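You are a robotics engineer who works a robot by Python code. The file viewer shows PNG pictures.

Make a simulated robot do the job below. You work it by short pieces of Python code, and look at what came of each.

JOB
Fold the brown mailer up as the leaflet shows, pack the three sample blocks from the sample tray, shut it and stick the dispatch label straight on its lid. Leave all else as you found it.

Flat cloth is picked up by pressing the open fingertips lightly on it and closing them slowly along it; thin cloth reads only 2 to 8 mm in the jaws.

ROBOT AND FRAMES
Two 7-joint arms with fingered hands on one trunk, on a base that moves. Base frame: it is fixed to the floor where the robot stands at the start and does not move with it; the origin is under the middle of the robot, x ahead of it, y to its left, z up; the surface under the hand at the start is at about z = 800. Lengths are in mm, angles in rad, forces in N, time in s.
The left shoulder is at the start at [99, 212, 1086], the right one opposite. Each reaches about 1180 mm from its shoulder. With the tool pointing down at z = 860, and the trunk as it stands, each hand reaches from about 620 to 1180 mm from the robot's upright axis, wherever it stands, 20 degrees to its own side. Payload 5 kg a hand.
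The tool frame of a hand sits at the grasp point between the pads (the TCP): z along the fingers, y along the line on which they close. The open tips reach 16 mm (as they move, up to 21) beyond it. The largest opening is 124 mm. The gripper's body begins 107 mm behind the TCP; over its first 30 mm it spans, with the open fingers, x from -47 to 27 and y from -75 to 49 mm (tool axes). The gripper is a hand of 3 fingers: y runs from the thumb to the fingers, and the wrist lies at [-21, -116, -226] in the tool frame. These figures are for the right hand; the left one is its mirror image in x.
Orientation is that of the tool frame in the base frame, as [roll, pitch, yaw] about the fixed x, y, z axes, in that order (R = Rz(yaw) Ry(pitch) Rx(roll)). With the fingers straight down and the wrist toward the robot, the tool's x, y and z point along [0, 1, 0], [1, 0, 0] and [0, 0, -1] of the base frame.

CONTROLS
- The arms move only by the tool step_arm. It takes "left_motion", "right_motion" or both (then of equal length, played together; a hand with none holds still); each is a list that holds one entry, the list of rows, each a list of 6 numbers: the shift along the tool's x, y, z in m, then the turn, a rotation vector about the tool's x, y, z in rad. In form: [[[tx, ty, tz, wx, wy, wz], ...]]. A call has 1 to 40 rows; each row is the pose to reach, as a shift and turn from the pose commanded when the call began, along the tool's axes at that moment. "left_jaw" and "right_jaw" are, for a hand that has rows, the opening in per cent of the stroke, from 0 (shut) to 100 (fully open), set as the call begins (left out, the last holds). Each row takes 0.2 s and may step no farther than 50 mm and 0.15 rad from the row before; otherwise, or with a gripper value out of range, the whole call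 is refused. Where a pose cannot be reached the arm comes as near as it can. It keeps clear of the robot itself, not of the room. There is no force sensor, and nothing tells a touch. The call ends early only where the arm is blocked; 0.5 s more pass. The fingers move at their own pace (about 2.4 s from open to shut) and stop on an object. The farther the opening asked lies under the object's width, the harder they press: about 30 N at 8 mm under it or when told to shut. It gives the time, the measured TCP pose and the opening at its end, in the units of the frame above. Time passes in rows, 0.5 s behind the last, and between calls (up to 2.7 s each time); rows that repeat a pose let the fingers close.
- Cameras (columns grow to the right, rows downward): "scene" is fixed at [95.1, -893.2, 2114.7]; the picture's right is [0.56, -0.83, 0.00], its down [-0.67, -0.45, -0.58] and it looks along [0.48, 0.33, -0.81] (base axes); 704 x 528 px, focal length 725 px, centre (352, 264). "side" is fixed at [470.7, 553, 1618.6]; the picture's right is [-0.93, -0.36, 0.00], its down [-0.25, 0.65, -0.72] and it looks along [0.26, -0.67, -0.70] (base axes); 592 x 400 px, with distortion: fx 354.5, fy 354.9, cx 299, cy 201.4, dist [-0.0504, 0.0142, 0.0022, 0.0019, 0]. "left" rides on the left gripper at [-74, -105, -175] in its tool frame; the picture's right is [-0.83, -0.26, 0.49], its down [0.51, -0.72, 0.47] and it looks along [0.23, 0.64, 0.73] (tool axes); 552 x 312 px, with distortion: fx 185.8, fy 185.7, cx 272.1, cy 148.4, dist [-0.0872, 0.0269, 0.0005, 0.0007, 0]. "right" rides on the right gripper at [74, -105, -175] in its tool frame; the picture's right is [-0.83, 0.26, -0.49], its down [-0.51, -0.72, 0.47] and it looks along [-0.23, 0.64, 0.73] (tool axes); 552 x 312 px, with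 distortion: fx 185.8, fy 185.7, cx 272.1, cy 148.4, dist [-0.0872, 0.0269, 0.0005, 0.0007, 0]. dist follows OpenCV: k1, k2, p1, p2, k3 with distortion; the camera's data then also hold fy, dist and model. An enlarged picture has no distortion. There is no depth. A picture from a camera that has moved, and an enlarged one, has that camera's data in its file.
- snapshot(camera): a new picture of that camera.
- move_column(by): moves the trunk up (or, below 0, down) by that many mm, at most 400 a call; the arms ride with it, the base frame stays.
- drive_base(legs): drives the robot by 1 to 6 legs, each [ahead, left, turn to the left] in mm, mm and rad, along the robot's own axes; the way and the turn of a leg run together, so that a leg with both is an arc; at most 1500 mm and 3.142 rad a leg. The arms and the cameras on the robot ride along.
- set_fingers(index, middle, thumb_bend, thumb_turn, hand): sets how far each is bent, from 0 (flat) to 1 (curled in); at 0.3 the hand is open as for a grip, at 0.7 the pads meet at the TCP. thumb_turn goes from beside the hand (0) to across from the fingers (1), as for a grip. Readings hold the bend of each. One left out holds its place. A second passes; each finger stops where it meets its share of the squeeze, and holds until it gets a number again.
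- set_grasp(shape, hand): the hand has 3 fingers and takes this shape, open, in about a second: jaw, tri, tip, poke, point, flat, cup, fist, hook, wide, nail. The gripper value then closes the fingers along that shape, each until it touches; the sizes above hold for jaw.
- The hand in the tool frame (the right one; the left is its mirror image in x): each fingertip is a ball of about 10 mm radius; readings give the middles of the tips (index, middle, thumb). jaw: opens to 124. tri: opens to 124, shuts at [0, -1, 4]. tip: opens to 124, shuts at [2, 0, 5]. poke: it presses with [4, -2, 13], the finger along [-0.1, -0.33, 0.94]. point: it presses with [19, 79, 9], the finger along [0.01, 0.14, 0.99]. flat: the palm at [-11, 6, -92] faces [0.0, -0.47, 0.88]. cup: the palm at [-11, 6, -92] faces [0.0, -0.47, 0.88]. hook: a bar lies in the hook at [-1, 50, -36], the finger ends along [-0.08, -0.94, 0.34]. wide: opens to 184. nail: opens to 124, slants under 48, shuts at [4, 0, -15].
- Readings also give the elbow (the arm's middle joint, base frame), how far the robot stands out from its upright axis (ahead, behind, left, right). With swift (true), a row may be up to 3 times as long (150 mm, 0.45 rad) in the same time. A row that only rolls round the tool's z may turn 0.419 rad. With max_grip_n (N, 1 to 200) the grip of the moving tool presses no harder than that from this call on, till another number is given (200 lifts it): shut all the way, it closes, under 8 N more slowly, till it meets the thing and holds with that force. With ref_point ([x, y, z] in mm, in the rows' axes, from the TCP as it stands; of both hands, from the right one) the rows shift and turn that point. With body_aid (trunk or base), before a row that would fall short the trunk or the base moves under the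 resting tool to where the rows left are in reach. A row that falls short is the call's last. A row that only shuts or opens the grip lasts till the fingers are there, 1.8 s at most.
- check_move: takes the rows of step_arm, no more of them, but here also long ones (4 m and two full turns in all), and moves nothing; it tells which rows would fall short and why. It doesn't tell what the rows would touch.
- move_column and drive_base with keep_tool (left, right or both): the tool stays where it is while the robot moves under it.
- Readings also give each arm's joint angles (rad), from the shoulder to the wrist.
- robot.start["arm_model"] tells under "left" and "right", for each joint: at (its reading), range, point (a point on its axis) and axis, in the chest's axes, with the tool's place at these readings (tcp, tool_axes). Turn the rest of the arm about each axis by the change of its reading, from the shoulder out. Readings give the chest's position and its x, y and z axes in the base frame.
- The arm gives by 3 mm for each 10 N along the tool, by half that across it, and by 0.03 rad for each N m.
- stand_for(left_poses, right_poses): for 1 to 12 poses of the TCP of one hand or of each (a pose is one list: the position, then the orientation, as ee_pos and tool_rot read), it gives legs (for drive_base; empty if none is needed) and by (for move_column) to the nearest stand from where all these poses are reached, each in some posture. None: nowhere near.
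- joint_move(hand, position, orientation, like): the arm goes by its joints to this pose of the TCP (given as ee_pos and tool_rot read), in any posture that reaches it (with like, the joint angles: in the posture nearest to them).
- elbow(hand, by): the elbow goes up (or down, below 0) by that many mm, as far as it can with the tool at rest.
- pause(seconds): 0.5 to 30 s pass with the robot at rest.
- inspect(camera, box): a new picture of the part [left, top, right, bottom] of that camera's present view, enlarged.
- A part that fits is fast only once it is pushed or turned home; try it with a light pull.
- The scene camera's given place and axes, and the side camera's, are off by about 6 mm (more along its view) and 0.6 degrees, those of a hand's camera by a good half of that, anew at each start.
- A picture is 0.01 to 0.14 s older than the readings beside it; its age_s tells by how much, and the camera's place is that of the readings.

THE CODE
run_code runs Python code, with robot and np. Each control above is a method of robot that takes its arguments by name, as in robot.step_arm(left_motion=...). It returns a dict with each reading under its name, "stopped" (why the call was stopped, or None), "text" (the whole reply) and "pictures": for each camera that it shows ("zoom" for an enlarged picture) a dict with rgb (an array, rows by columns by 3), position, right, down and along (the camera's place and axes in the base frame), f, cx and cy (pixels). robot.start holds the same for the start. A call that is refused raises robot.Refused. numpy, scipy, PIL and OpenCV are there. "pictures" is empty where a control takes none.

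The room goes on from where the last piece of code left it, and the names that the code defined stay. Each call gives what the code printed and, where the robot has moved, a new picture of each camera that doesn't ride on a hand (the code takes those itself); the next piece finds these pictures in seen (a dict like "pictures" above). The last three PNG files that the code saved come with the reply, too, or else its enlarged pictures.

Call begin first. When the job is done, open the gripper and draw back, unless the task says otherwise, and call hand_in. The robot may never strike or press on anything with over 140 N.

Request:
begin()

```text
The code runs in /workdir/runs/start0.
time_s: 0.0
left_ee_pos: [815.0, 13.4, 1015.8]
left_tool_rot: [-3.141, -0.001, 1.57]
left_grip_width: 124.0
left_shape: jaw
left_bend: [0.3, 0.3, 0.3, 0.97]
left_fingertips: [[-9.3, 71.0, 3.9], [15.8, 71.9, 6.1], [0.3, -72.0, 2.2]]
left_joint angles: [1.785, 0.229, -0.634, 1.752, 0.518, -2.011, 0.737]
left_elbow: [541.8, 297.5, 921.2]
right_ee_pos: [616.9, -472.5, 1045.9]
right_tool_rot: [-3.142, 0.0, 1.571]
right_grip_width: 123.5
right_shape: jaw
right_bend: [0.3, 0.3, 0.3, 0.97]
right_fingertips: [[8.1, 70.4, 4.6], [-15.6, 72.0, 5.1], [-0.2, -72.2, 2.7]]
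right_joint angles: [0.766, 1.642, 0.253, 2.089, 1.496, -1.314, 0.555]
right_elbow: [128.5, -687.4, 1132.4]
trunk travel left (down, up): [-275.0, 288.0]
robot x, y, heading: [-2.9, 2.9, 0.005]
stands out: [911.0, 297.0, 383.0, 771.0]
chest position: [82.8, -0.5, 1097.7]
chest axes: [[0.8074, 0.0, -0.59], [0.0, 1.0, 0.0], [0.59, 0.0, 0.8074]]
at 0 s; pictures: scene, side
```

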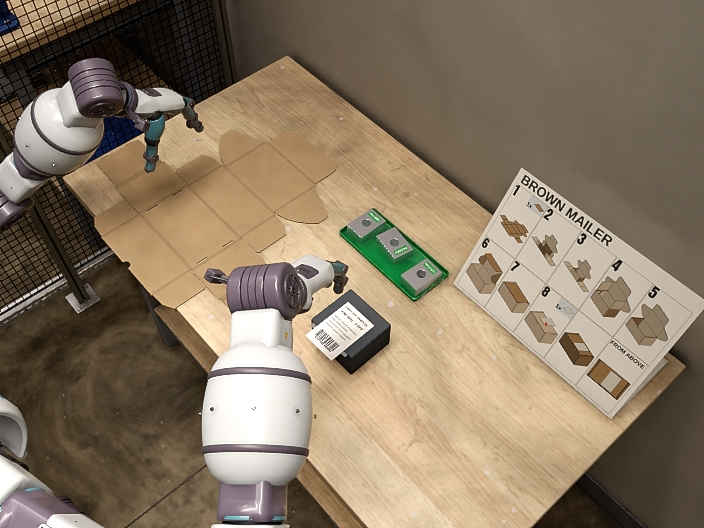

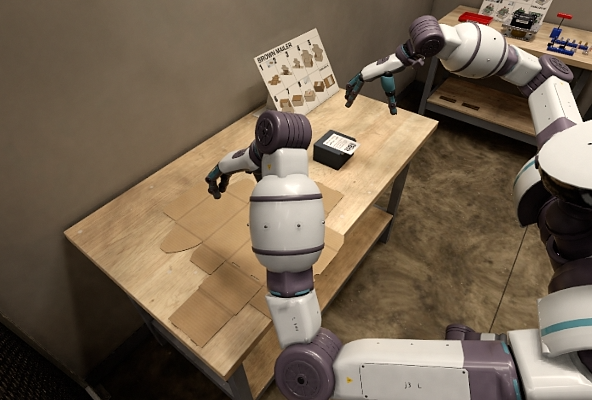

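```python
print(robot.start.keys())
r=robot.inspect(camera="scene", box=[445,160,704,425])
print(r['text'])
print(r['pictures']['zoom']['rgb'].shape)
print(robot.start['arm_model'])
```

```text
dict_keys(['stopped', 'text', 'time_s', 'left_ee_pos', 'left_tool_rot', 'left_grip_width', 'left_shape', 'left_bend', 'left_fingertips', 'left_joint angles', 'left_elbow', 'right_ee_pos', 'right_tool_rot', 'right_grip_width', 'right_shape', 'right_bend', 'right_fingertips', 'right_joint angles', 'right_elbow', 'trunk travel left (down, up)', 'robot x, y, heading', 'stands out', 'chest position', 'chest axes', 'pictures', 'arm_model'])
1.99 times; it has an f, cx and cy of its own
(528, 704, 3)
{'left': {'at': [1.78634, 0.22846, -0.63321, 1.75231, 0.51784, -2.0101, 0.73618], 'range': [[-1.15192, 2.96706], [-0.40143, 2.56563], [-2.56563, 2.56563], [0.03491, 2.51327], [-2.86234, 2.86234], [-2.00713, 2.00713], [-3.00197, 3.00197]], 'point': [[20.0, 127.9, 0.0], [20.0, 211.7, 0.0], [156.6, 244.2, 29.9], [473.7, 299.4, 129.0], [477.0, 217.8, 249.7], [413.2, 35.3, 479.5], [465.8, 35.3, 463.6]], 'axis': [[0.0, -1.0, 0.0], [-0.2139, 0.0, 0.9769], [-0.9515, -0.2265, -0.2083], [0.3049, -0.7852, -0.5389], [0.2125, 0.6077, -0.7652], [-0.1945, -0.7411, -0.6426], [-0.9571, -0.0001, 0.2899]], 'slides': [False, False, False, False, False, False, False], 'tcp': [639.7, 14.0, 365.7], 'tool_axes': [[-0.0002, 1.0, -0.0001], [0.8075, 0.0002, 0.5899], [0.5899, 0.0, -0.8075]]}, 'right': {'at': [0.76637, 1.64253, 0.25272, 2.08986, 1.49575, -1.31441, 0.55554], 'range': [[-1.15192, 2.96706], [-0.40143, 2.56563], [-2.56563, 2.56563], [0.03491, 2.51327], [-2.86234, 2.86234], [-2.00713, 2.00713], [-3.00197, 3.00197]], 'point': [[20.0, -128.0, 0.0], [20.0, -211.7, 0.0], [12.9, -354.9, 7.4], [15.1, -688.3, 55.3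], [90.7, -646.9, 172.8], [234.9, -493.7, 387.1], [287.6, -493.7, 371.2]], 'axis': [[0.0, -1.0, 0.0], [-0.7205, 0.0, -0.6935], [-0.0497, -0.9974, 0.0516], [-0.8499, 0.0694, 0.5224], [0.4802, 0.5103, 0.7134], [0.1527, -0.8496, 0.5049], [0.9573, 0.0003, -0.2891]], 'slides': [False, False, False, False, False, False, False], 'tcp': [461.5, -472.3, 273.5], 'tool_axes': [[-0.0003, 1.0, 0.0], [0.807, 0.0002, 0.5906], [0.5906, 0.0001, -0.807]]}}
at 0 s; pictures: 002_zoom.png
```

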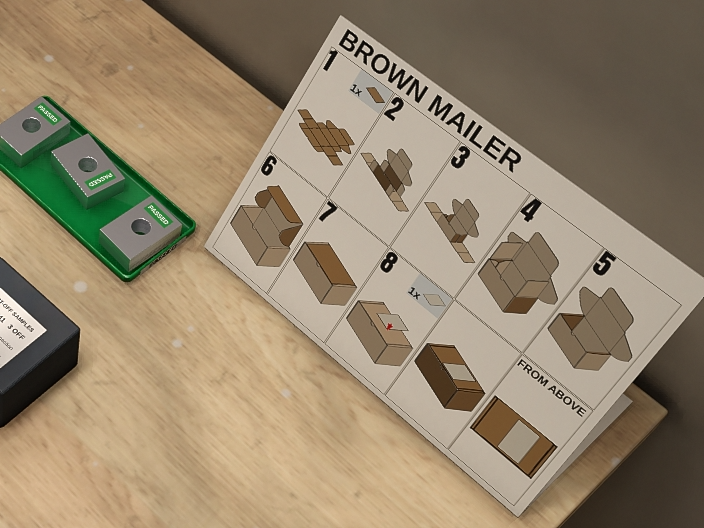

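```python
import cv2
from PIL import Image
def save(name,a): Image.fromarray(np.ascontiguousarray(a)).save(name)
def ray(p,u,v):
    if 'dist' in p and p.get('dist') is not None and np.any(p['dist']):
        K=np.array([[p['f'],0,p['cx']],[0,p.get('fy',p['f']),p['cy']],[0,0,1.]])
        x,y=cv2.undistortPoints(np.array([[[u,v]]],float),K,np.array(p['dist'],float))[0,0]
    else:
        x=(u-p['cx'])/p['f'];y=(v-p['cy'])/p.get('fy',p['f'])
    d=np.array(p['along'])+x*np.array(p['right'])+y*np.array(p['down'])
    return np.array(p['position'],float),d/np.linalg.norm(d)
def onz(p,u,v,z=800):
    o,d=ray(p,u,v); return o+d*(z-o[2])/d[2]
def proj(p,P):
    P=np.atleast_2d(np.array(P,float))-np.array(p['position'])
    z=P@np.array(p['along']); x=P@np.array(p['right'])/z; y=P@np.array(p['down'])/z
    if p.get('dist') is not None and np.any(p['dist']):
        k1,k2,p1,p2,k3=p['dist']; r2=x*x+y*y; s=1+k1*r2+k2*r2*r2+k3*r2**3
        x,y=x*s+2*p1*x*y+p2*(r2+2*x*x), y*s+p1*(r2+2*y*y)+2*p2*x*y
    return np.stack([p['cx']+p['f']*x,p['cy']+p.get('fy',p['f'])*y],1)
S0=robot.start['pictures']['scene']; D0=robot.start['pictures']['side']
print({k:v for k,v in S0.items() if k!='rgb'}); print({k:v for k,v in D0.items() if k!='rgb'})
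# leaflet corners in scene px
z=r['pictures']['zoom']; print({k:v for k,v in z.items() if k!='rgb'})
def z2s(z,u,v,S=S0): return ((u-z['cx'])/z['f']*S['f']+S['cx'], (v-z['cy'])/z['f']*S['f']+S['cy'])
cs=np.float32([z2s(z,343,15),z2s(z,704+5,280),z2s(z,519,518),z2s(z,205,249)])
print(cs)
W,H=2000,1300
Hm=cv2.getPerspectiveTransform(np.float32([[0,0],[W,0],[W,H],[0,H]]),cs)
out=np.zeros((H,W,3),np.uint8)
gx,gy=np.meshgrid(np.arange(W),np.arange(H))
q=np.stack([gx,gy,np.ones_like(gx)],-1)@Hm.T; su=q[...,0]/q[...,2]; sv=q[...,1]/q[...,2]
for (x0,y0) in [(485,180),(530,215),(575,250),(600,275),(455,235),(500,265),(545,300),(575,335)]:
    zz=robot.inspect(camera='scene',box=[x0,y0,min(704,x0+117),y0+88])['pictures']['zoom']
    mu=((su-S0['cx'])/S0['f']*zz['f']+zz['cx']).astype(np.float32); mv=((sv-S0['cy'])/S0['f']*zz['f']+zz['cy']).astype(np.float32)
    m=(mu>1)&(mu<702)&(mv>1)&(mv<526)
    out[m]=cv2.remap(zz['rgb'],mu,mv,cv2.INTER_CUBIC)[m]
save('leaf_a.png',out[100:760,:1250]); save('leaf_b.png',out[100:760,1150:]); save('leaf_c.png',out[680:,:])
```

```text
{'position': array([  95.1, -893.2, 2114.7]), 'right': array([ 0.5579, -0.8299,  0.    ]), 'down': array([-0.6741, -0.4531, -0.5834]), 'along': array([ 0.4841,  0.3255, -0.8122]), 'f': 725.3, 'cx': 352.0, 'cy': 264.0, 'age_s': 0.12}
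{'position': array([ 470.7,  553. , 1618.6]), 'right': array([-0.934 , -0.3573,  0.    ]), 'down': array([-0.2496,  0.6525, -0.7155]), 'along': array([ 0.2556, -0.6682, -0.6986]), 'f': 354.5, 'cx': 299.0, 'cy': 201.4, 'fy': 354.9, 'dist': array([-0.0504,  0.0142,  0.0022,  0.0019,  0.    ]), 'model': 'radial', 'age_s': 0.101}
{'position': array([  95.1, -893.2, 2114.7]), 'right': array([ 0.5579, -0.8299,  0.    ]), 'down': array([-0.6741, -0.4531, -0.5834]), 'along': array([ 0.4841,  0.3255, -0.8122]), 'f': 1445.2, 'cx': 2.7, 'cy': 207.2, 'age_s': 0.12}
[[522.78577 167.54092]
 [706.46954 300.536  ]
 [611.11456 419.98065]
 [453.52795 284.9781 ]]
at 0 s; pictures: leaf_a.png, leaf_b.png, leaf_c.png
```

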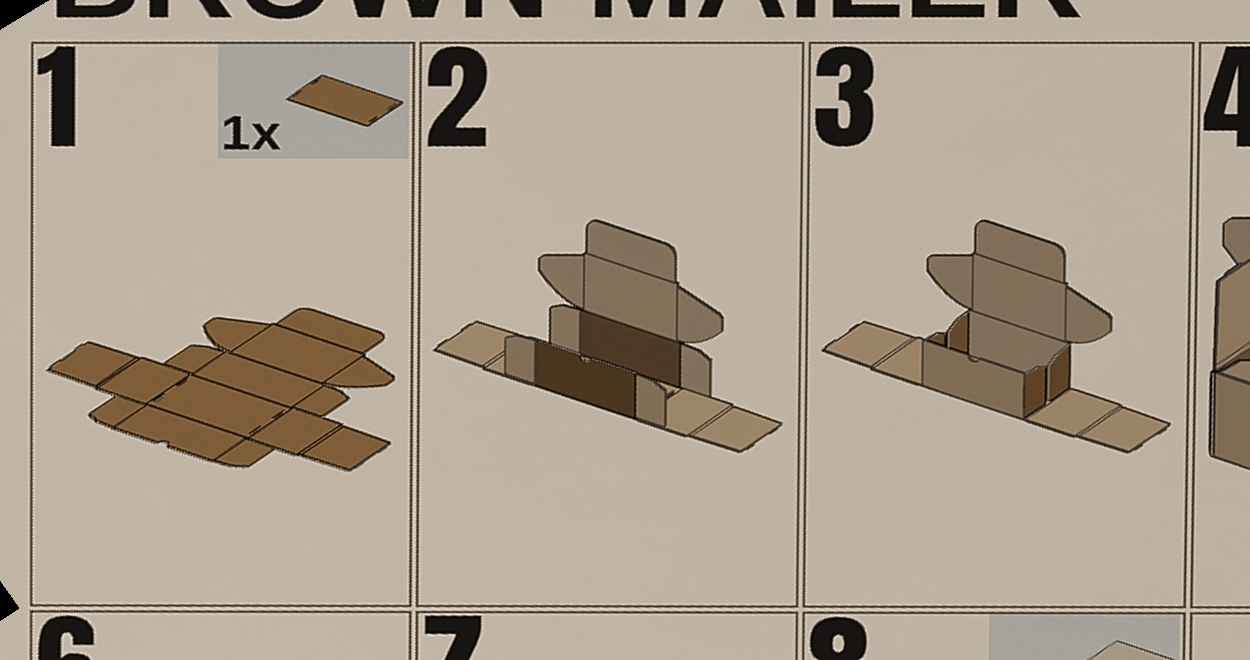

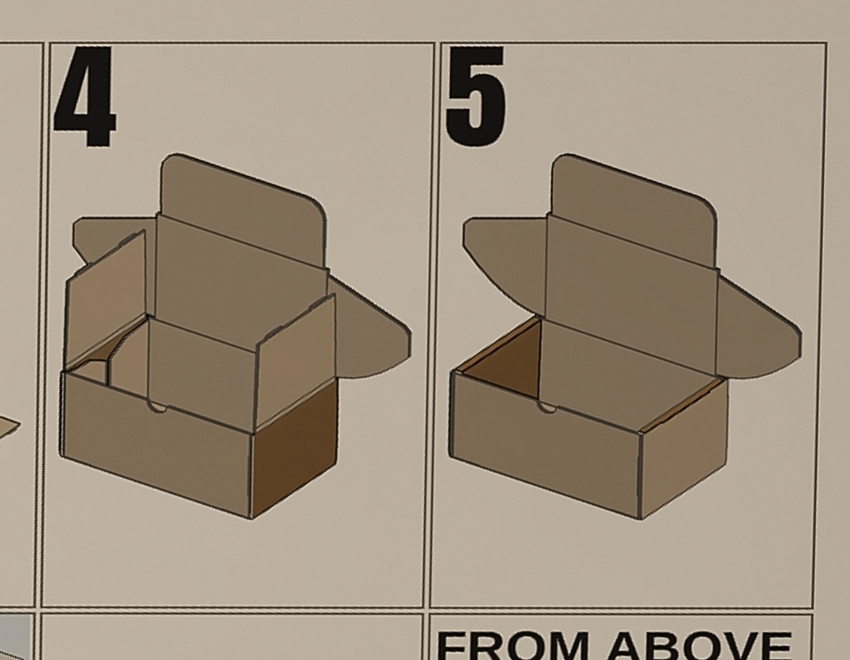

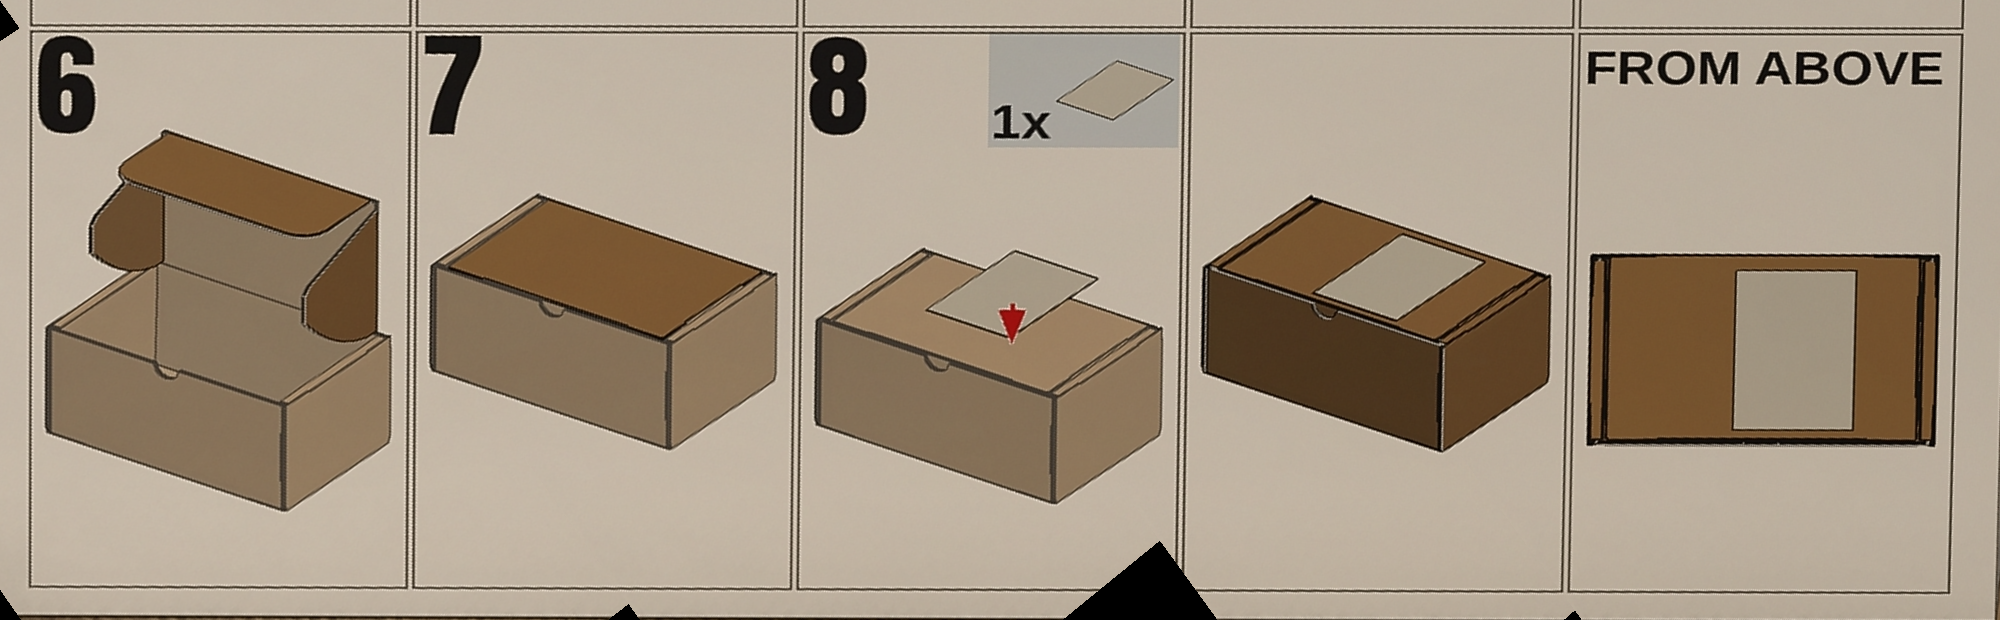

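```python
def ortho(pics,x0,x1,y0,y1,z=800,s=2,grid=50):
    # image: up = +x, left = +y
    H=int((x1-x0)*s);W=int((y1-y0)*s)
    gy,gx=np.meshgrid(y1-np.arange(W)/s,x1-np.arange(H)/s)
    P=np.stack([gx.ravel(),gy.ravel(),np.full(gx.size,z)],1)
    out=np.zeros((H,W,3),np.uint8)
    for p in pics:
        uv=proj(p,P).reshape(H,W,2).astype(np.float32)
        h,w=p['rgb'].shape[:2]
        fr=((P-p['position'])@p['along']).reshape(H,W)>0
        m=(uv[...,0]>1)&(uv[...,0]<w-2)&(uv[...,1]>1)&(uv[...,1]<h-2)&fr
        out[m]=cv2.remap(p['rgb'],uv[...,0],uv[...,1],cv2.INTER_CUBIC)[m]
    if grid:
        for x in range(int(np.ceil(x0/grid)*grid),int(x1)+1,grid):
            v=int((x1-x)*s); cv2.line(out,(0,v),(12,v),(255,255,0),1); cv2.putText(out,str(x),(14,v+4),0,0.4,(255,255,0),1)
            for y in range(int(np.ceil(y0/grid)*grid),int(y1)+1,grid):
                cv2.drawMarker(out,(int((y1-y)*s),v),(0,255,255),cv2.MARKER_CROSS,5,1)
        for y in range(int(np.ceil(y0/grid)*grid),int(y1)+1,grid):
            u=int((y1-y)*s); cv2.line(out,(u,0),(u,12),(255,255,0),1); cv2.putText(out,str(y),(u-12,24),0,0.4,(255,255,0),1)
    return out
def zoom(cam,box): return robot.inspect(camera=cam,box=[int(b) for b in box])['pictures']['zoom']
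zs=[S0]+[zoom('scene',[x,y,x+140,y+105]) for x in (80,210) for y in (115,210)]
save('o1.png',ortho(zs,450,1100,-350,450,s=1.8))
save('o2.png',ortho([S0],400,1250,-1000,450,s=0.9,grid=100))
zd=[D0]+[zoom('side',[x,y,x+140,y+95]) for x in (130,230) for y in (170,260)]
save('o3.png',ortho(zd,450,1100,-350,450,s=1.8))
```

```text
at 0 s; pictures: o1.png, o2.png, o3.png
```

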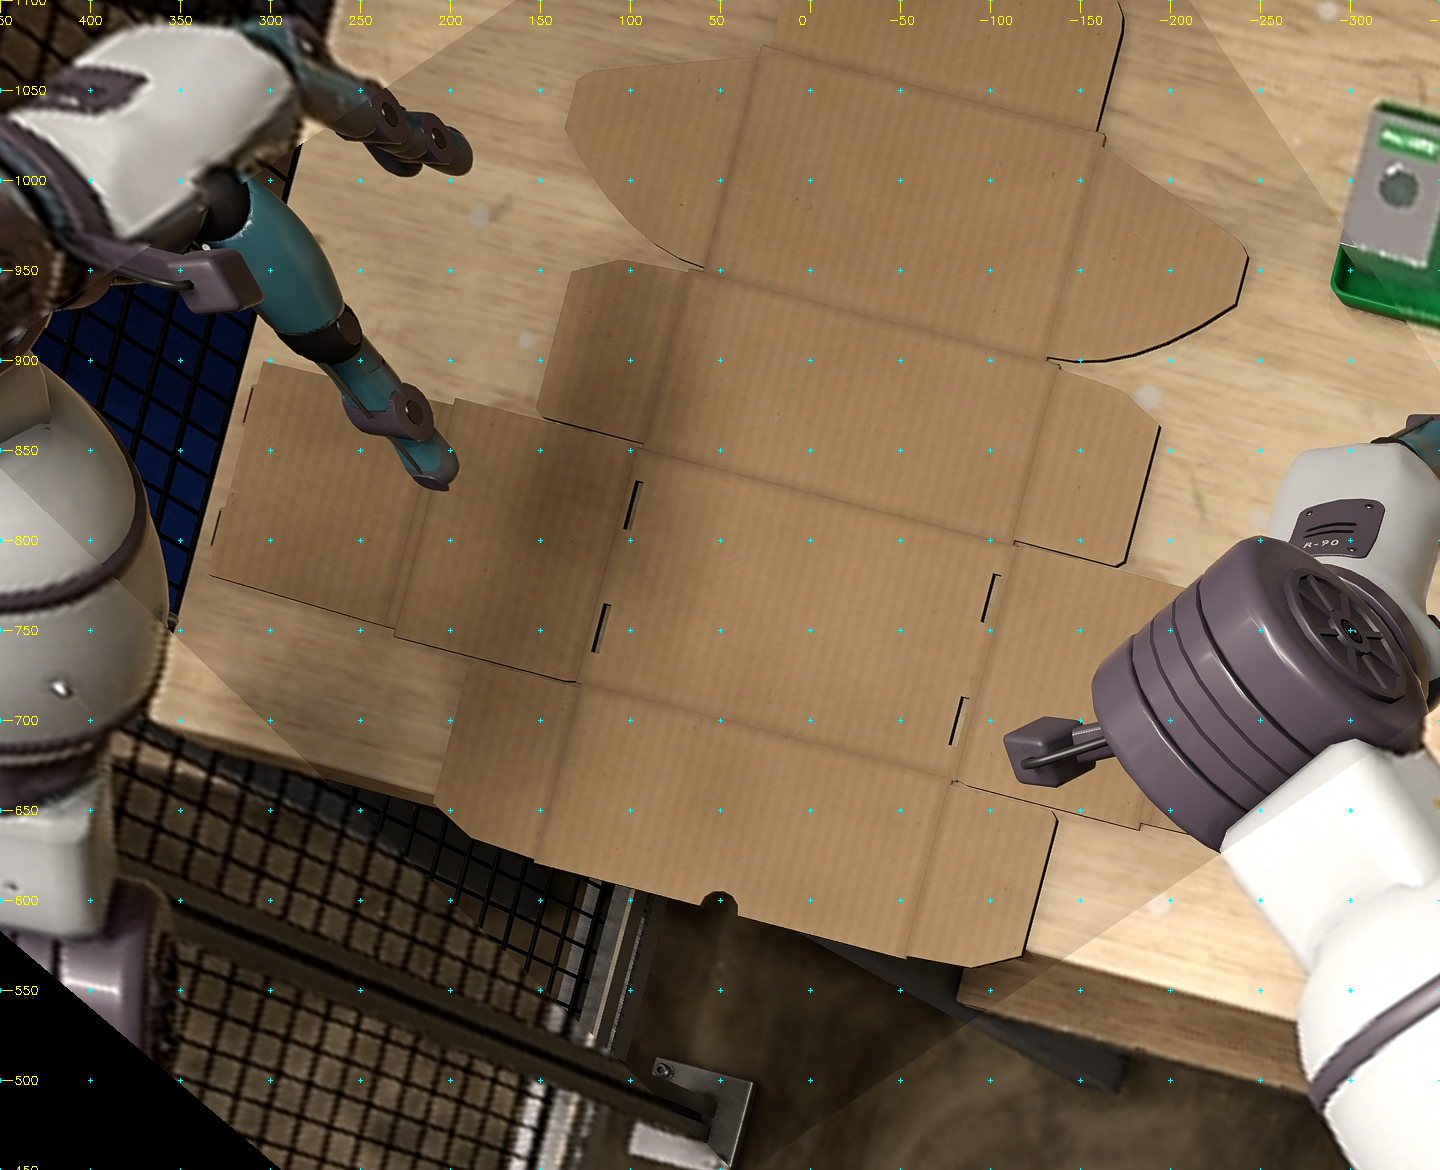

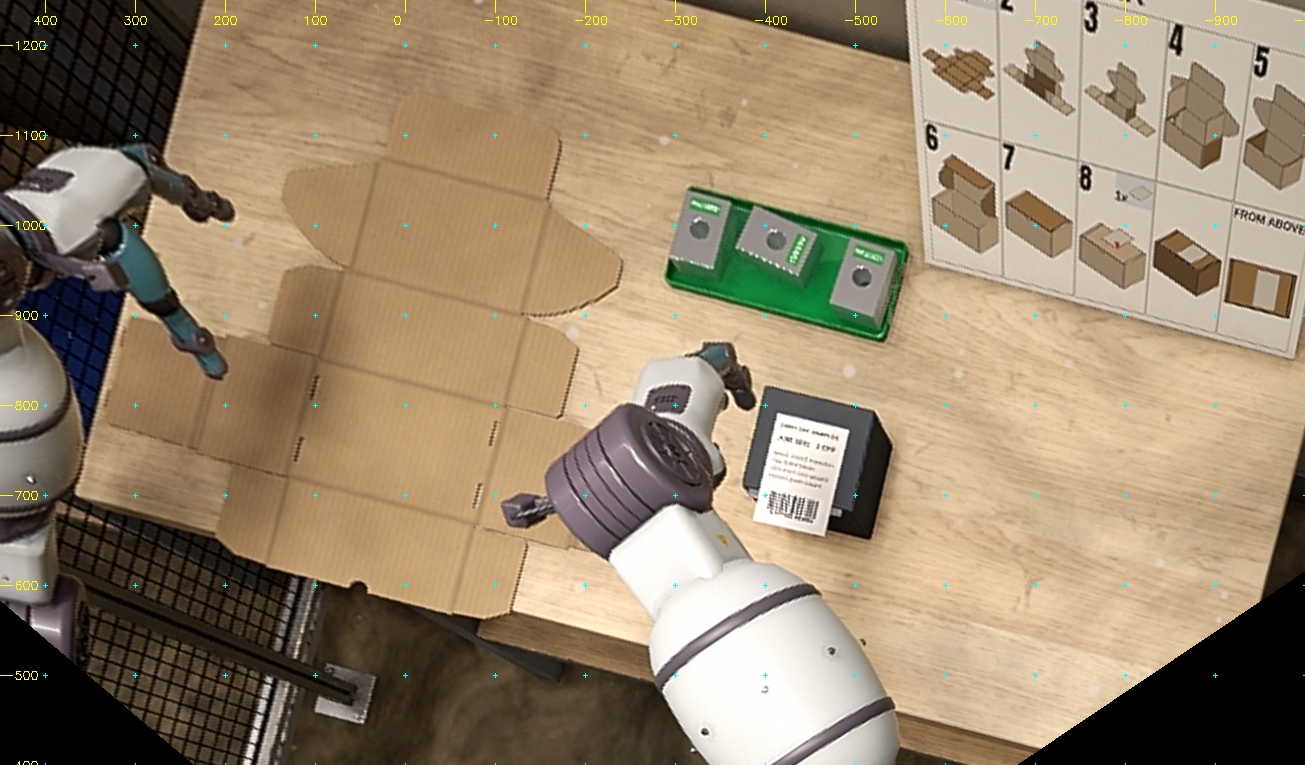

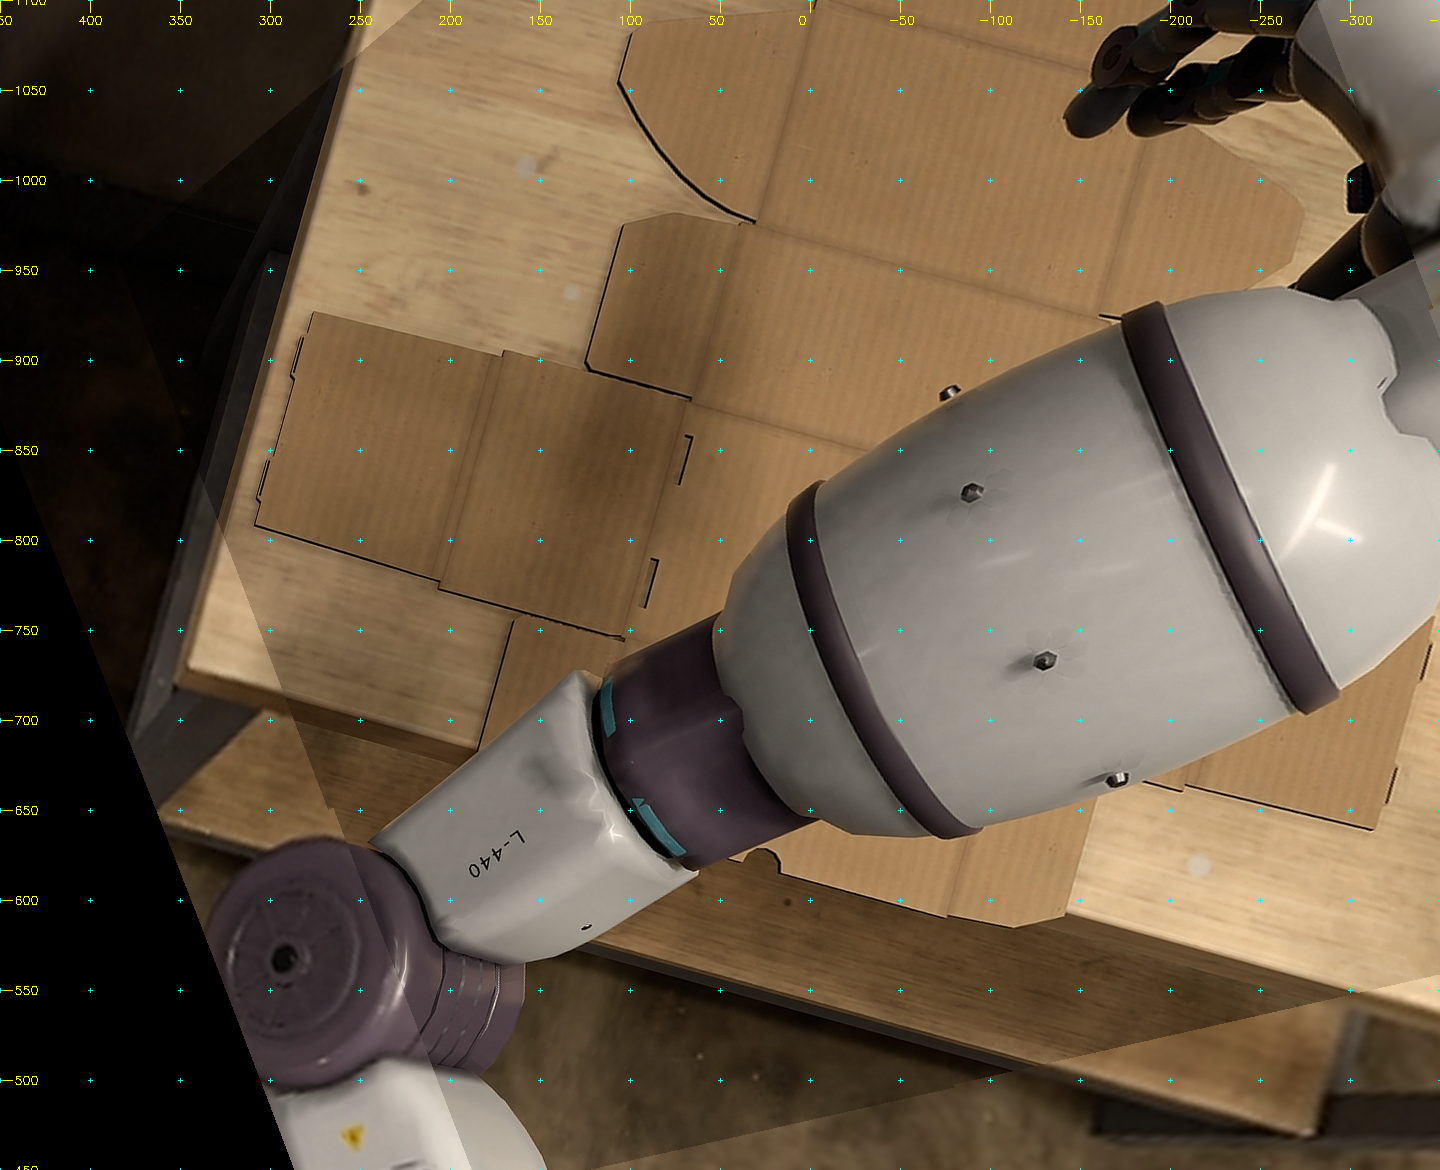

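```python
import time
from scipy.spatial.transform import Rotation as Rot, Slerp
def RPY(r): return Rot.from_euler('xyz',r).as_matrix()
def toRPY(R): return Rot.from_matrix(R).as_euler('xyz')
last=dict(robot.start)
def meas(h,r=None):
    r=r or last
    return np.array(r[h+'_ee_pos'],float),RPY(r[h+'_tool_rot'])
def tips(h,r=None):
    r=r or last
    p,R=meas(h,r); return p+np.array(r[h+'_fingertips'])@R.T
def upd(r):
    for k,v in r.items():
        if k not in('pictures',): last[k]=v
    return r
cmd={h:meas(h) for h in('left','right')}
def snap(c): 
    r=robot.snapshot(camera=c); return r['pictures'][c]
L0=snap('left');R0=snap('right')
print({k:v for k,v in L0.items() if k!='rgb'})
save('l.png',cv2.resize(L0['rgb'],None,fx=2,fy=2,interpolation=cv2.INTER_CUBIC));save('r.png',cv2.resize(R0['rgb'],None,fx=2,fy=2,interpolation=cv2.INTER_CUBIC))
save('o1.png',ortho([L0],450,1200,-350,450,s=1.5))
```

```text
{'position': array([ 709.5,  -58.8, 1189.6]), 'right': array([-0.2622, -0.8299, -0.4925]), 'down': array([-0.7212,  0.5075, -0.4714]), 'along': array([ 0.6411,  0.2316, -0.7316]), 'f': 185.8, 'cx': 272.1, 'cy': 148.4, 'fy': 185.7, 'dist': array([-0.0872,  0.0269,  0.0005,  0.0007,  0.    ]), 'model': 'radial', 'age_s': 0.089}
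at 0 s; pictures: l.png, r.png, o1.png
```

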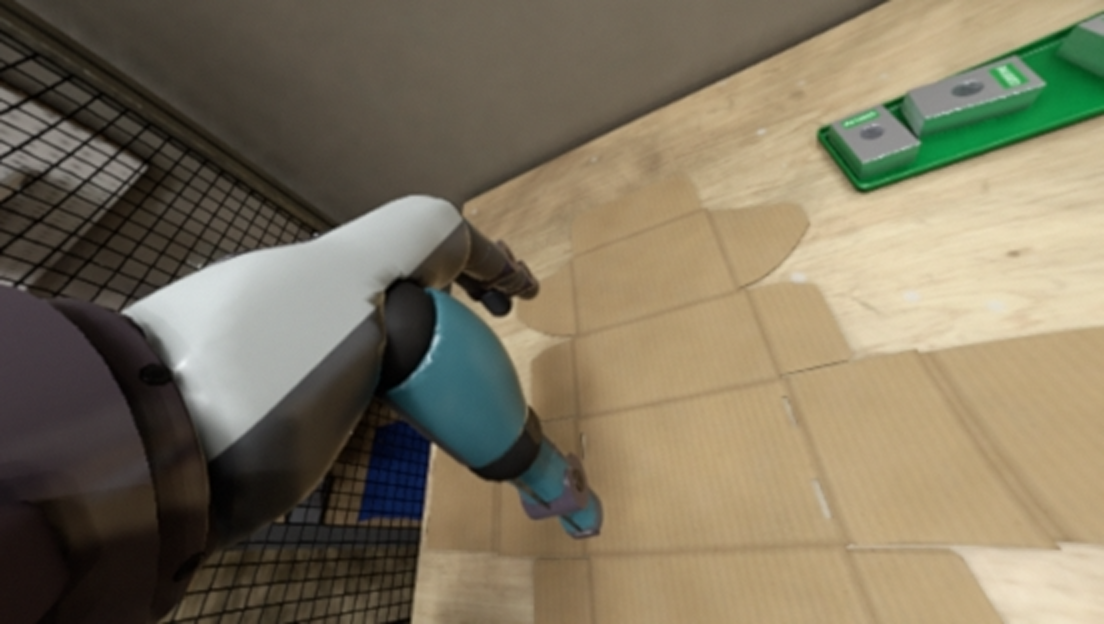

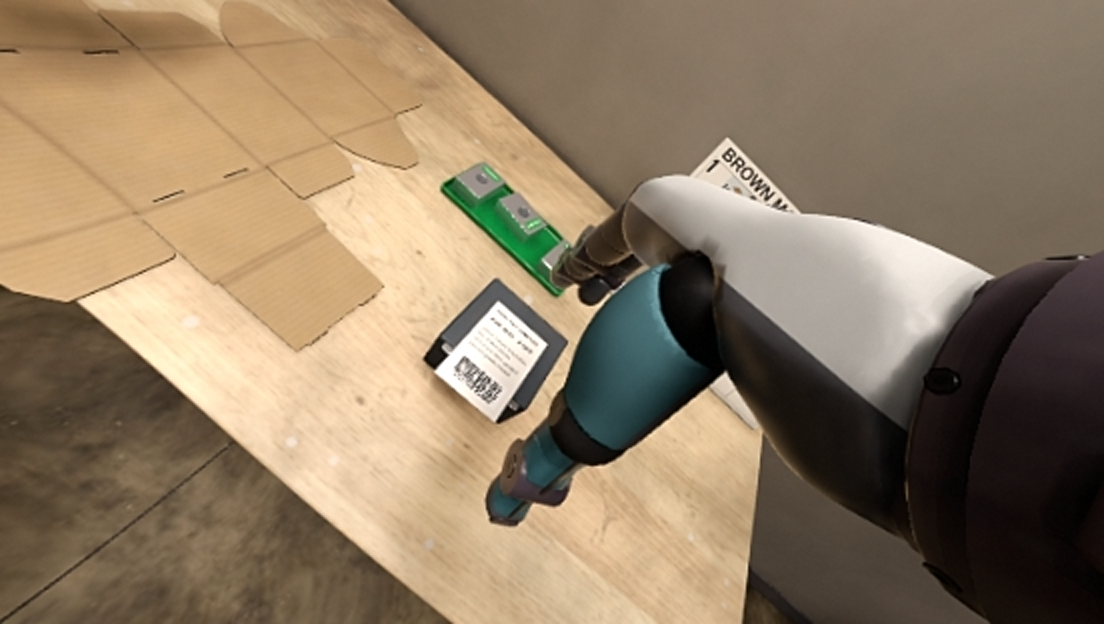

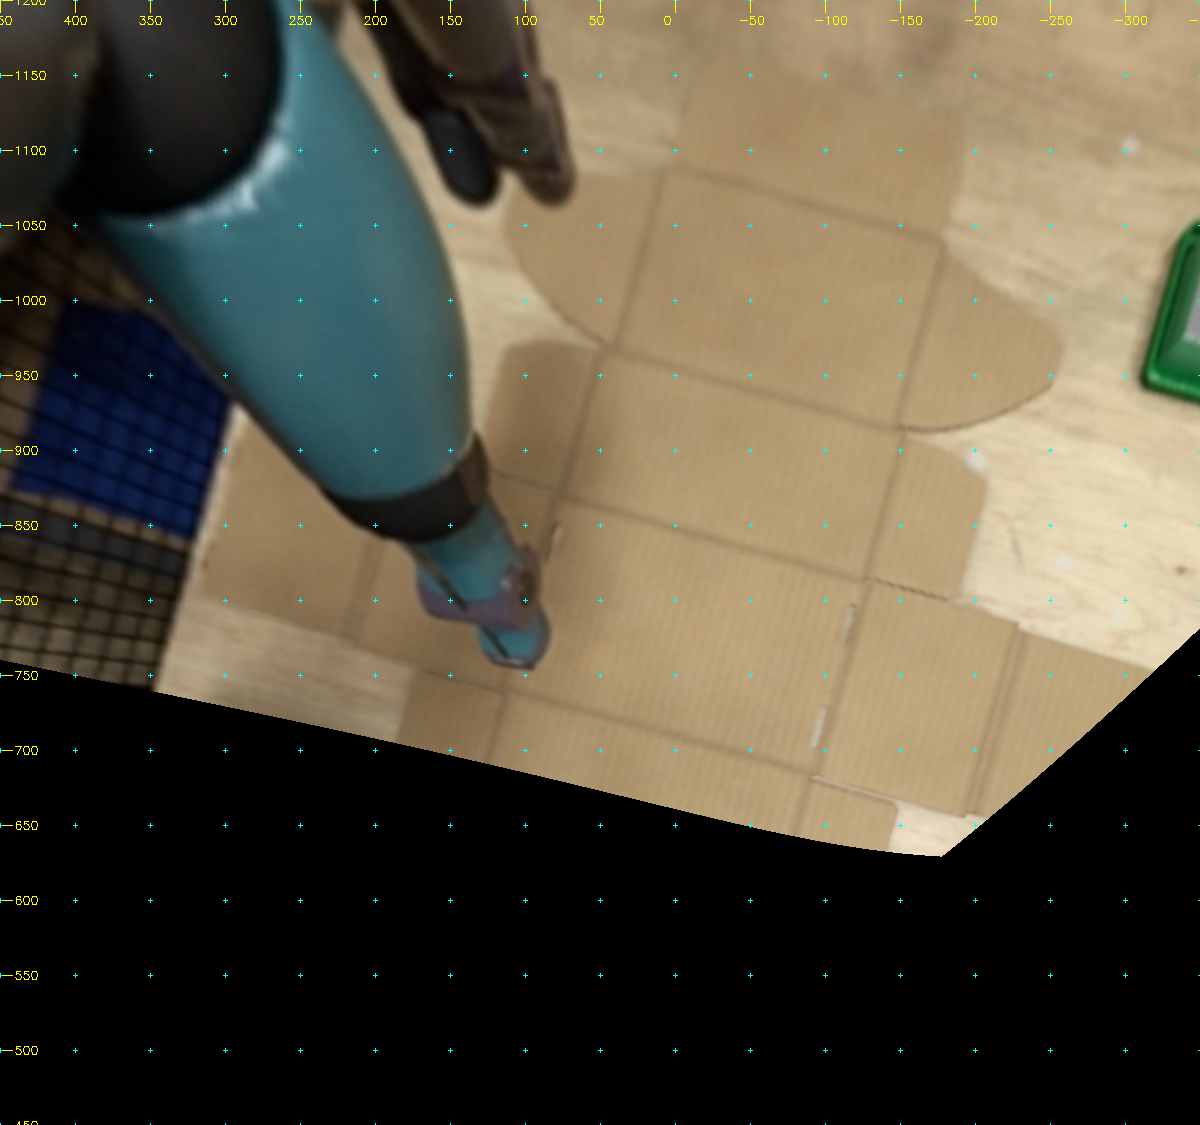

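```python
def rv(R): return Rot.from_matrix(R).as_rotvec()
def RV(v): return Rot.from_rotvec(v).as_matrix()
def Rz(a): return RV([0,0,a])
def Rx(a): return RV([a,0,0])
def Ry(a): return RV([0,a,0])
RD=np.array([[0,1,0],[1,0,0],[0,0,-1.]]).T
deg=np.pi/180
def interp(a,b,t): return (a[0]+(b[0]-a[0])*t, a[1]@RV(rv(a[1].T@b[1])*t))
def nsteps(a,b,ds,da): return max(1,int(np.ceil(max(np.linalg.norm(b[0]-a[0])/ds,np.linalg.norm(rv(a[1].T@b[1]))/da)-1e-9)))
def rows_of(c,poses): return [[float(x) for x in np.r_[c[1].T@(p-c[0])/1000,rv(c[1].T@R)]] for p,R in poses]
def expand(way,ds,da):
    # way: dict hand-> list of poses (equal length)
    cur={h:cmd[h] for h in way}; out={h:[] for h in way}
    for i in range(len(next(iter(way.values())))):
        tg={h:(np.array(way[h][i][0],float),way[h][i][1]) for h in way}
        n=max(nsteps(cur[h],tg[h],ds,da) for h in way)
        for h in way:
            out[h]+=[interp(cur[h],tg[h],(k+1)/n) for k in range(n)]; cur[h]=tg[h]
    return out
def err(h):
    m=meas(h); return m[0]-cmd[h][0], rv(m[1]@cmd[h][1].T)
def sync(h=None):
    for k in ([h] if h else ['left','right']): cmd[k]=meas(k)
def move(left=None,right=None,ds=30,da=0.12,lj=None,rj=None,hold=0,quiet=False,**kw):
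    way={}
    for h,w in(('left',left),('right',right)):
        if w is not None: way[h]=[w] if isinstance(w,tuple) else list(w)
    ex=expand(way,ds,da)
    for h in ex: ex[h]+= [ex[h][-1]]*hold
    N=len(next(iter(ex.values()))); r=None
    for i in range(0,N,40):
        a=dict(kw)
        for h in ex:
            a[h+'_motion']=[rows_of(cmd[h],ex[h][i:i+40])]
        if lj is not None and i==0: a['left_jaw']=lj
        if rj is not None and i==0: a['right_jaw']=rj
        r=upd(robot.step_arm(**a))
        for h in ex: cmd[h]=ex[h][i:i+40][-1]
        if r['stopped']:
            print('STOPPED:',r['stopped'],'|',r['text'][:400]); 
            for h in ex: print(h,'err',np.round(err(h)[0],1)); sync(h)
            return r
    if not quiet:
        for h in ex: print(h,'at',np.round(meas(h)[0],1),'err',np.round(err(h)[0],1),np.round(err(h)[1],3),'w',last[h+'_grip_width'])
    return r
def check(left=None,right=None):
    a={}
    for h,w in(('left',left),('right',right)):
        if w is not None:
            w=[w] if isinstance(w,tuple) else list(w)
            a[h+'_motion']=[rows_of(cmd[h],[(np.array(p,float),R) for p,R in w])]
    return robot.check_move(**a)['text']
print(check(left=[([800,150,1050],Rz(-0.25)@RD)],right=[([750,-330,1050],Rz(-0.25)@RD)]))
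r=move(left=([830,150,1030],Rz(-0.25)@RD),right=([720,-330,1030],Rz(0.0)@RD))
print(r['text']); print(r['pictures'].keys())
```

```text
every row is in reach
left fingertips at the last pose, as now bent (base frame): [[867.0, 124.0, 1046.0], [874.0, 148.0, 1045.0], [730.0, 168.0, 1048.0]]
right fingertips at the last pose, as now bent (base frame): [[821.0, -339.0, 1047.0], [816.0, -363.0, 1046.0], [680.0, -312.0, 1049.0]]
left at [ 831.   150.8 1030.3] err [1.  0.8 0.3] [ 0.002 -0.     0.   ] w 123.6
right at [ 721.2 -328.3 1030.7] err [1.2 1.7 0.7] [ 0. -0.  0.] w 124.0
time_s: 2.4
left_ee_pos: [831.0, 150.8, 1030.3]
left_tool_rot: [3.142, -0.002, 1.321]
left_grip_width: 123.6
left_shape: jaw
left_bend: [0.3, 0.3, 0.3, 0.97]
left_fingertips: [[-9.3, 71.0, 3.9], [15.8, 71.9, 6.1], [0.3, -72.0, 2.2]]
left_joint angles: [1.859, 0.585, -0.688, 1.744, 0.941, -1.74, 0.517]
left_elbow: [494.3, 457.8, 976.5]
right_ee_pos: [721.2, -328.3, 1030.7]
right_tool_rot: [-3.142, 0.0, 1.571]
right_grip_width: 124.0
right_shape: jaw
right_bend: [0.3, 0.3, 0.3, 0.97]
right_fingertips: [[8.1, 70.4, 4.6], [-15.6, 72.0, 5.1], [-0.2, -72.2, 2.7]]
right_joint angles: [0.227, 2.194, 0.478, 2.021, 1.581, -0.86, 0.902]
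right_elbow: [245.9, -590.9, 1341.1]
left joints allow a turn about the tool's z of: [3.142, -2.793]
right joints allow a turn about the tool's z of: [2.269, -3.491]
trunk travel left (down, up): [-275.0, 288.0]
robot x, y, heading: [-2.9, 2.9, 0.005]
stands out: [930.0, 297.0, 553.0, 688.0]
chest position: [82.7, -0.6, 1098.1]
chest axes: [[0.8076, 0.0, -0.5897], [0.0, 1.0, 0.0001], [0.5897, 0.0, 0.8076]]
dict_keys([])
at 2 s; pictures: scene, side
```

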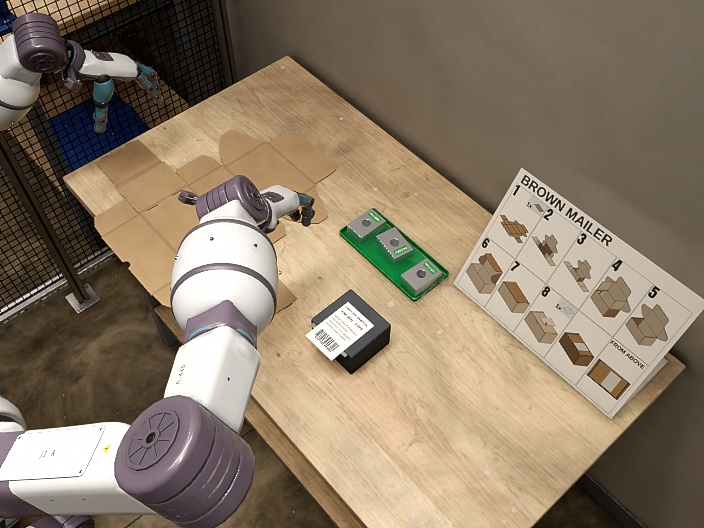

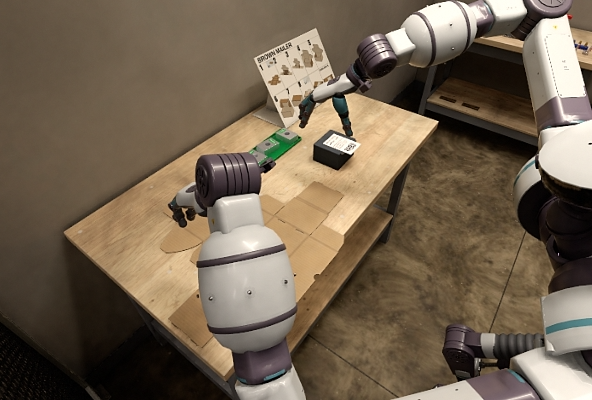

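```python
for u,v in [(85,298),(0,335),(110,265)]: print(onz(S0,u,v,0).round())
for u,v in [(64,176),(287,56),(685,360),(320,478)]: print(onz(S0,u,v,800).round())
CAL=[]
def grab_hand(h):
    boxes={'left':[[276,0,552,156],[276,156,552,312],[140,78,416,234]],'right':[[0,0,276,156],[0,156,276,312],[140,78,416,234]]}[h]
    for b in boxes:
        z=zoom(h,b); z['cam']=h; z['pose']=meas(h); CAL.append(z)
def grab_fixed():
    for b in ([60,100,260,250],[200,100,400,250],[100,200,300,350],[280,200,480,350]):
        z=zoom('scene',b); z['cam']='scene'; z['tips']={h:tips(h) for h in cmd}; CAL.append(z)
    for b in ([110,170,290,292],[210,150,390,272],[150,240,330,362]):
        z=zoom('side',b); z['cam']='side'; z['tips']={h:tips(h) for h in cmd}; CAL.append(z)
grab_hand('left');grab_hand('right');grab_fixed()
print([ (c['cam'],c['rgb'].shape,c['f']) for c in CAL])
save('a.png',np.vstack([CAL[0]['rgb'],CAL[1]['rgb']])); save('b.png',np.vstack([CAL[3]['rgb'],CAL[4]['rgb']]))
```

```text
[718. 643.   0.]
[454. 770.   0.]
[868. 672.   0.]
[706. 366. 800.]
[1374.  187.  800.]
[ 1057. -1064.   800.]
[ 443. -588.  800.]
[('left', (315, 552, 3), 348.8), ('left', (315, 552, 3), 347.8), ('left', (315, 552, 3), 351.3), ('right', (315, 552, 3), 348.2), ('right', (315, 552, 3), 347.1), ('right', (315, 552, 3), 351.3), ('scene', (528, 704, 3), 2553.2), ('scene', (528, 704, 3), 2553.2), ('scene', (528, 704, 3), 2553.2), ('scene', (528, 704, 3), 2553.2), ('side', (399, 592, 3), 1141.1), ('side', (399, 592, 3), 1153.9), ('side', (399, 592, 3), 1137.3)]
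at 2 s; pictures: a.png, b.png
```

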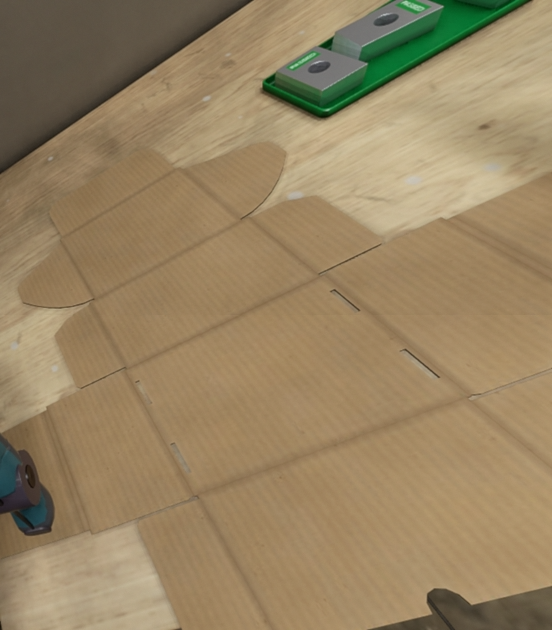

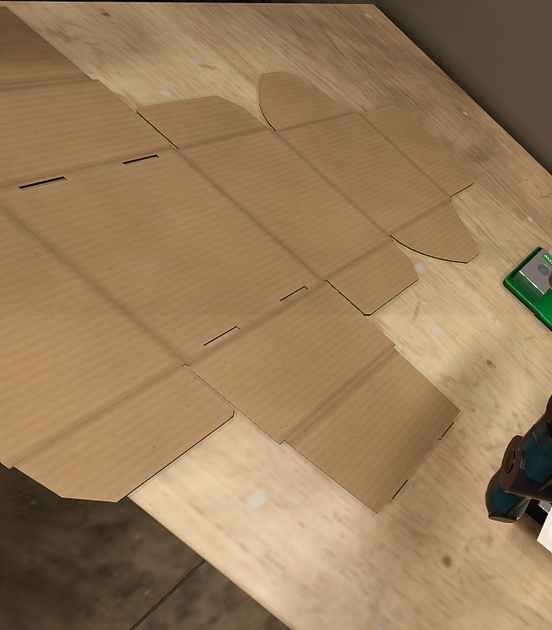

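```python
P=[(([860,130,930],Rz(0.15)@RD),([780,-270,950],Rz(0.3)@RD)),
   (([960,60,960],Rz(-0.5)@RD),([900,-330,960],Rz(-0.25)@RD)),
   (([760,200,920],Rz(-0.25)@Ry(0.0)@RD),([700,-250,930],Rz(-0.25)@Ry(-0.3)@RD))]
for l,rr in P:
    print(check(left=l,right=rr)[:200])
    r=move(left=l,right=rr)
    print(last['left_elbow'],last['right_elbow'])
    grab_hand('left');grab_hand('right')
grab_fixed()
```

```text
every row is in reach
left fingertips at the last pose, as now bent (base frame): [[932.0, 132.0, 926.0], [929.0, 157.0, 925.0], [789.0, 120.0, 928.0]]
right fingertips at the last pose, as now bent (
left at [860.9 128.2 928.7] err [ 0.9 -1.8 -1.3] [ 0.001 -0.002  0.001] w 123.6
right at [ 780.3 -270.   949.7] err [ 0.3  0.  -0.3] [ 0.    -0.007  0.004] w 124.0
[496.9, 428.1, 927.8] [329.1, -560.7, 1320.2]
every row is in reach
left fingertips at the last pose, as now bent (base frame): [[1018.0, 19.0, 956.0], [1031.0, 40.0, 955.0], [897.0, 95.0, 958.0]]
right fingertips at the last pose, as now bent (b
left at [960.3  59.8 960.2] err [ 0.3 -0.2  0.2] [-0.001 -0.006  0.   ] w 123.6
right at [ 899.3 -331.2  960.8] err [-0.7 -1.2  0.8] [ 0.003 -0.001  0.002] w 124.0
[543.0, 354.0, 977.6] [400.6, -518.7, 1298.9]
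every row is in reach
left fingertips at the last pose, as now bent (base frame): [[827.0, 174.0, 916.0], [834.0, 198.0, 915.0], [690.0, 218.0, 918.0]]
right fingertips at the last pose, as now bent (
left at [761.6 199.7 920.2] err [ 1.6 -0.3  0.2] [-0.005 -0.001  0.001] w 123.6
right at [ 700.1 -250.4  930.4] err [ 0.1 -0.4  0.4] [ 0.002  0.002 -0.001] w 124.0
[406.3, 535.8, 915.3] [325.8, -576.7, 1303.9]
at 9 s; pictures: scene, side, 065_zoom.png, 066_zoom.png, 067_zoom.png
```

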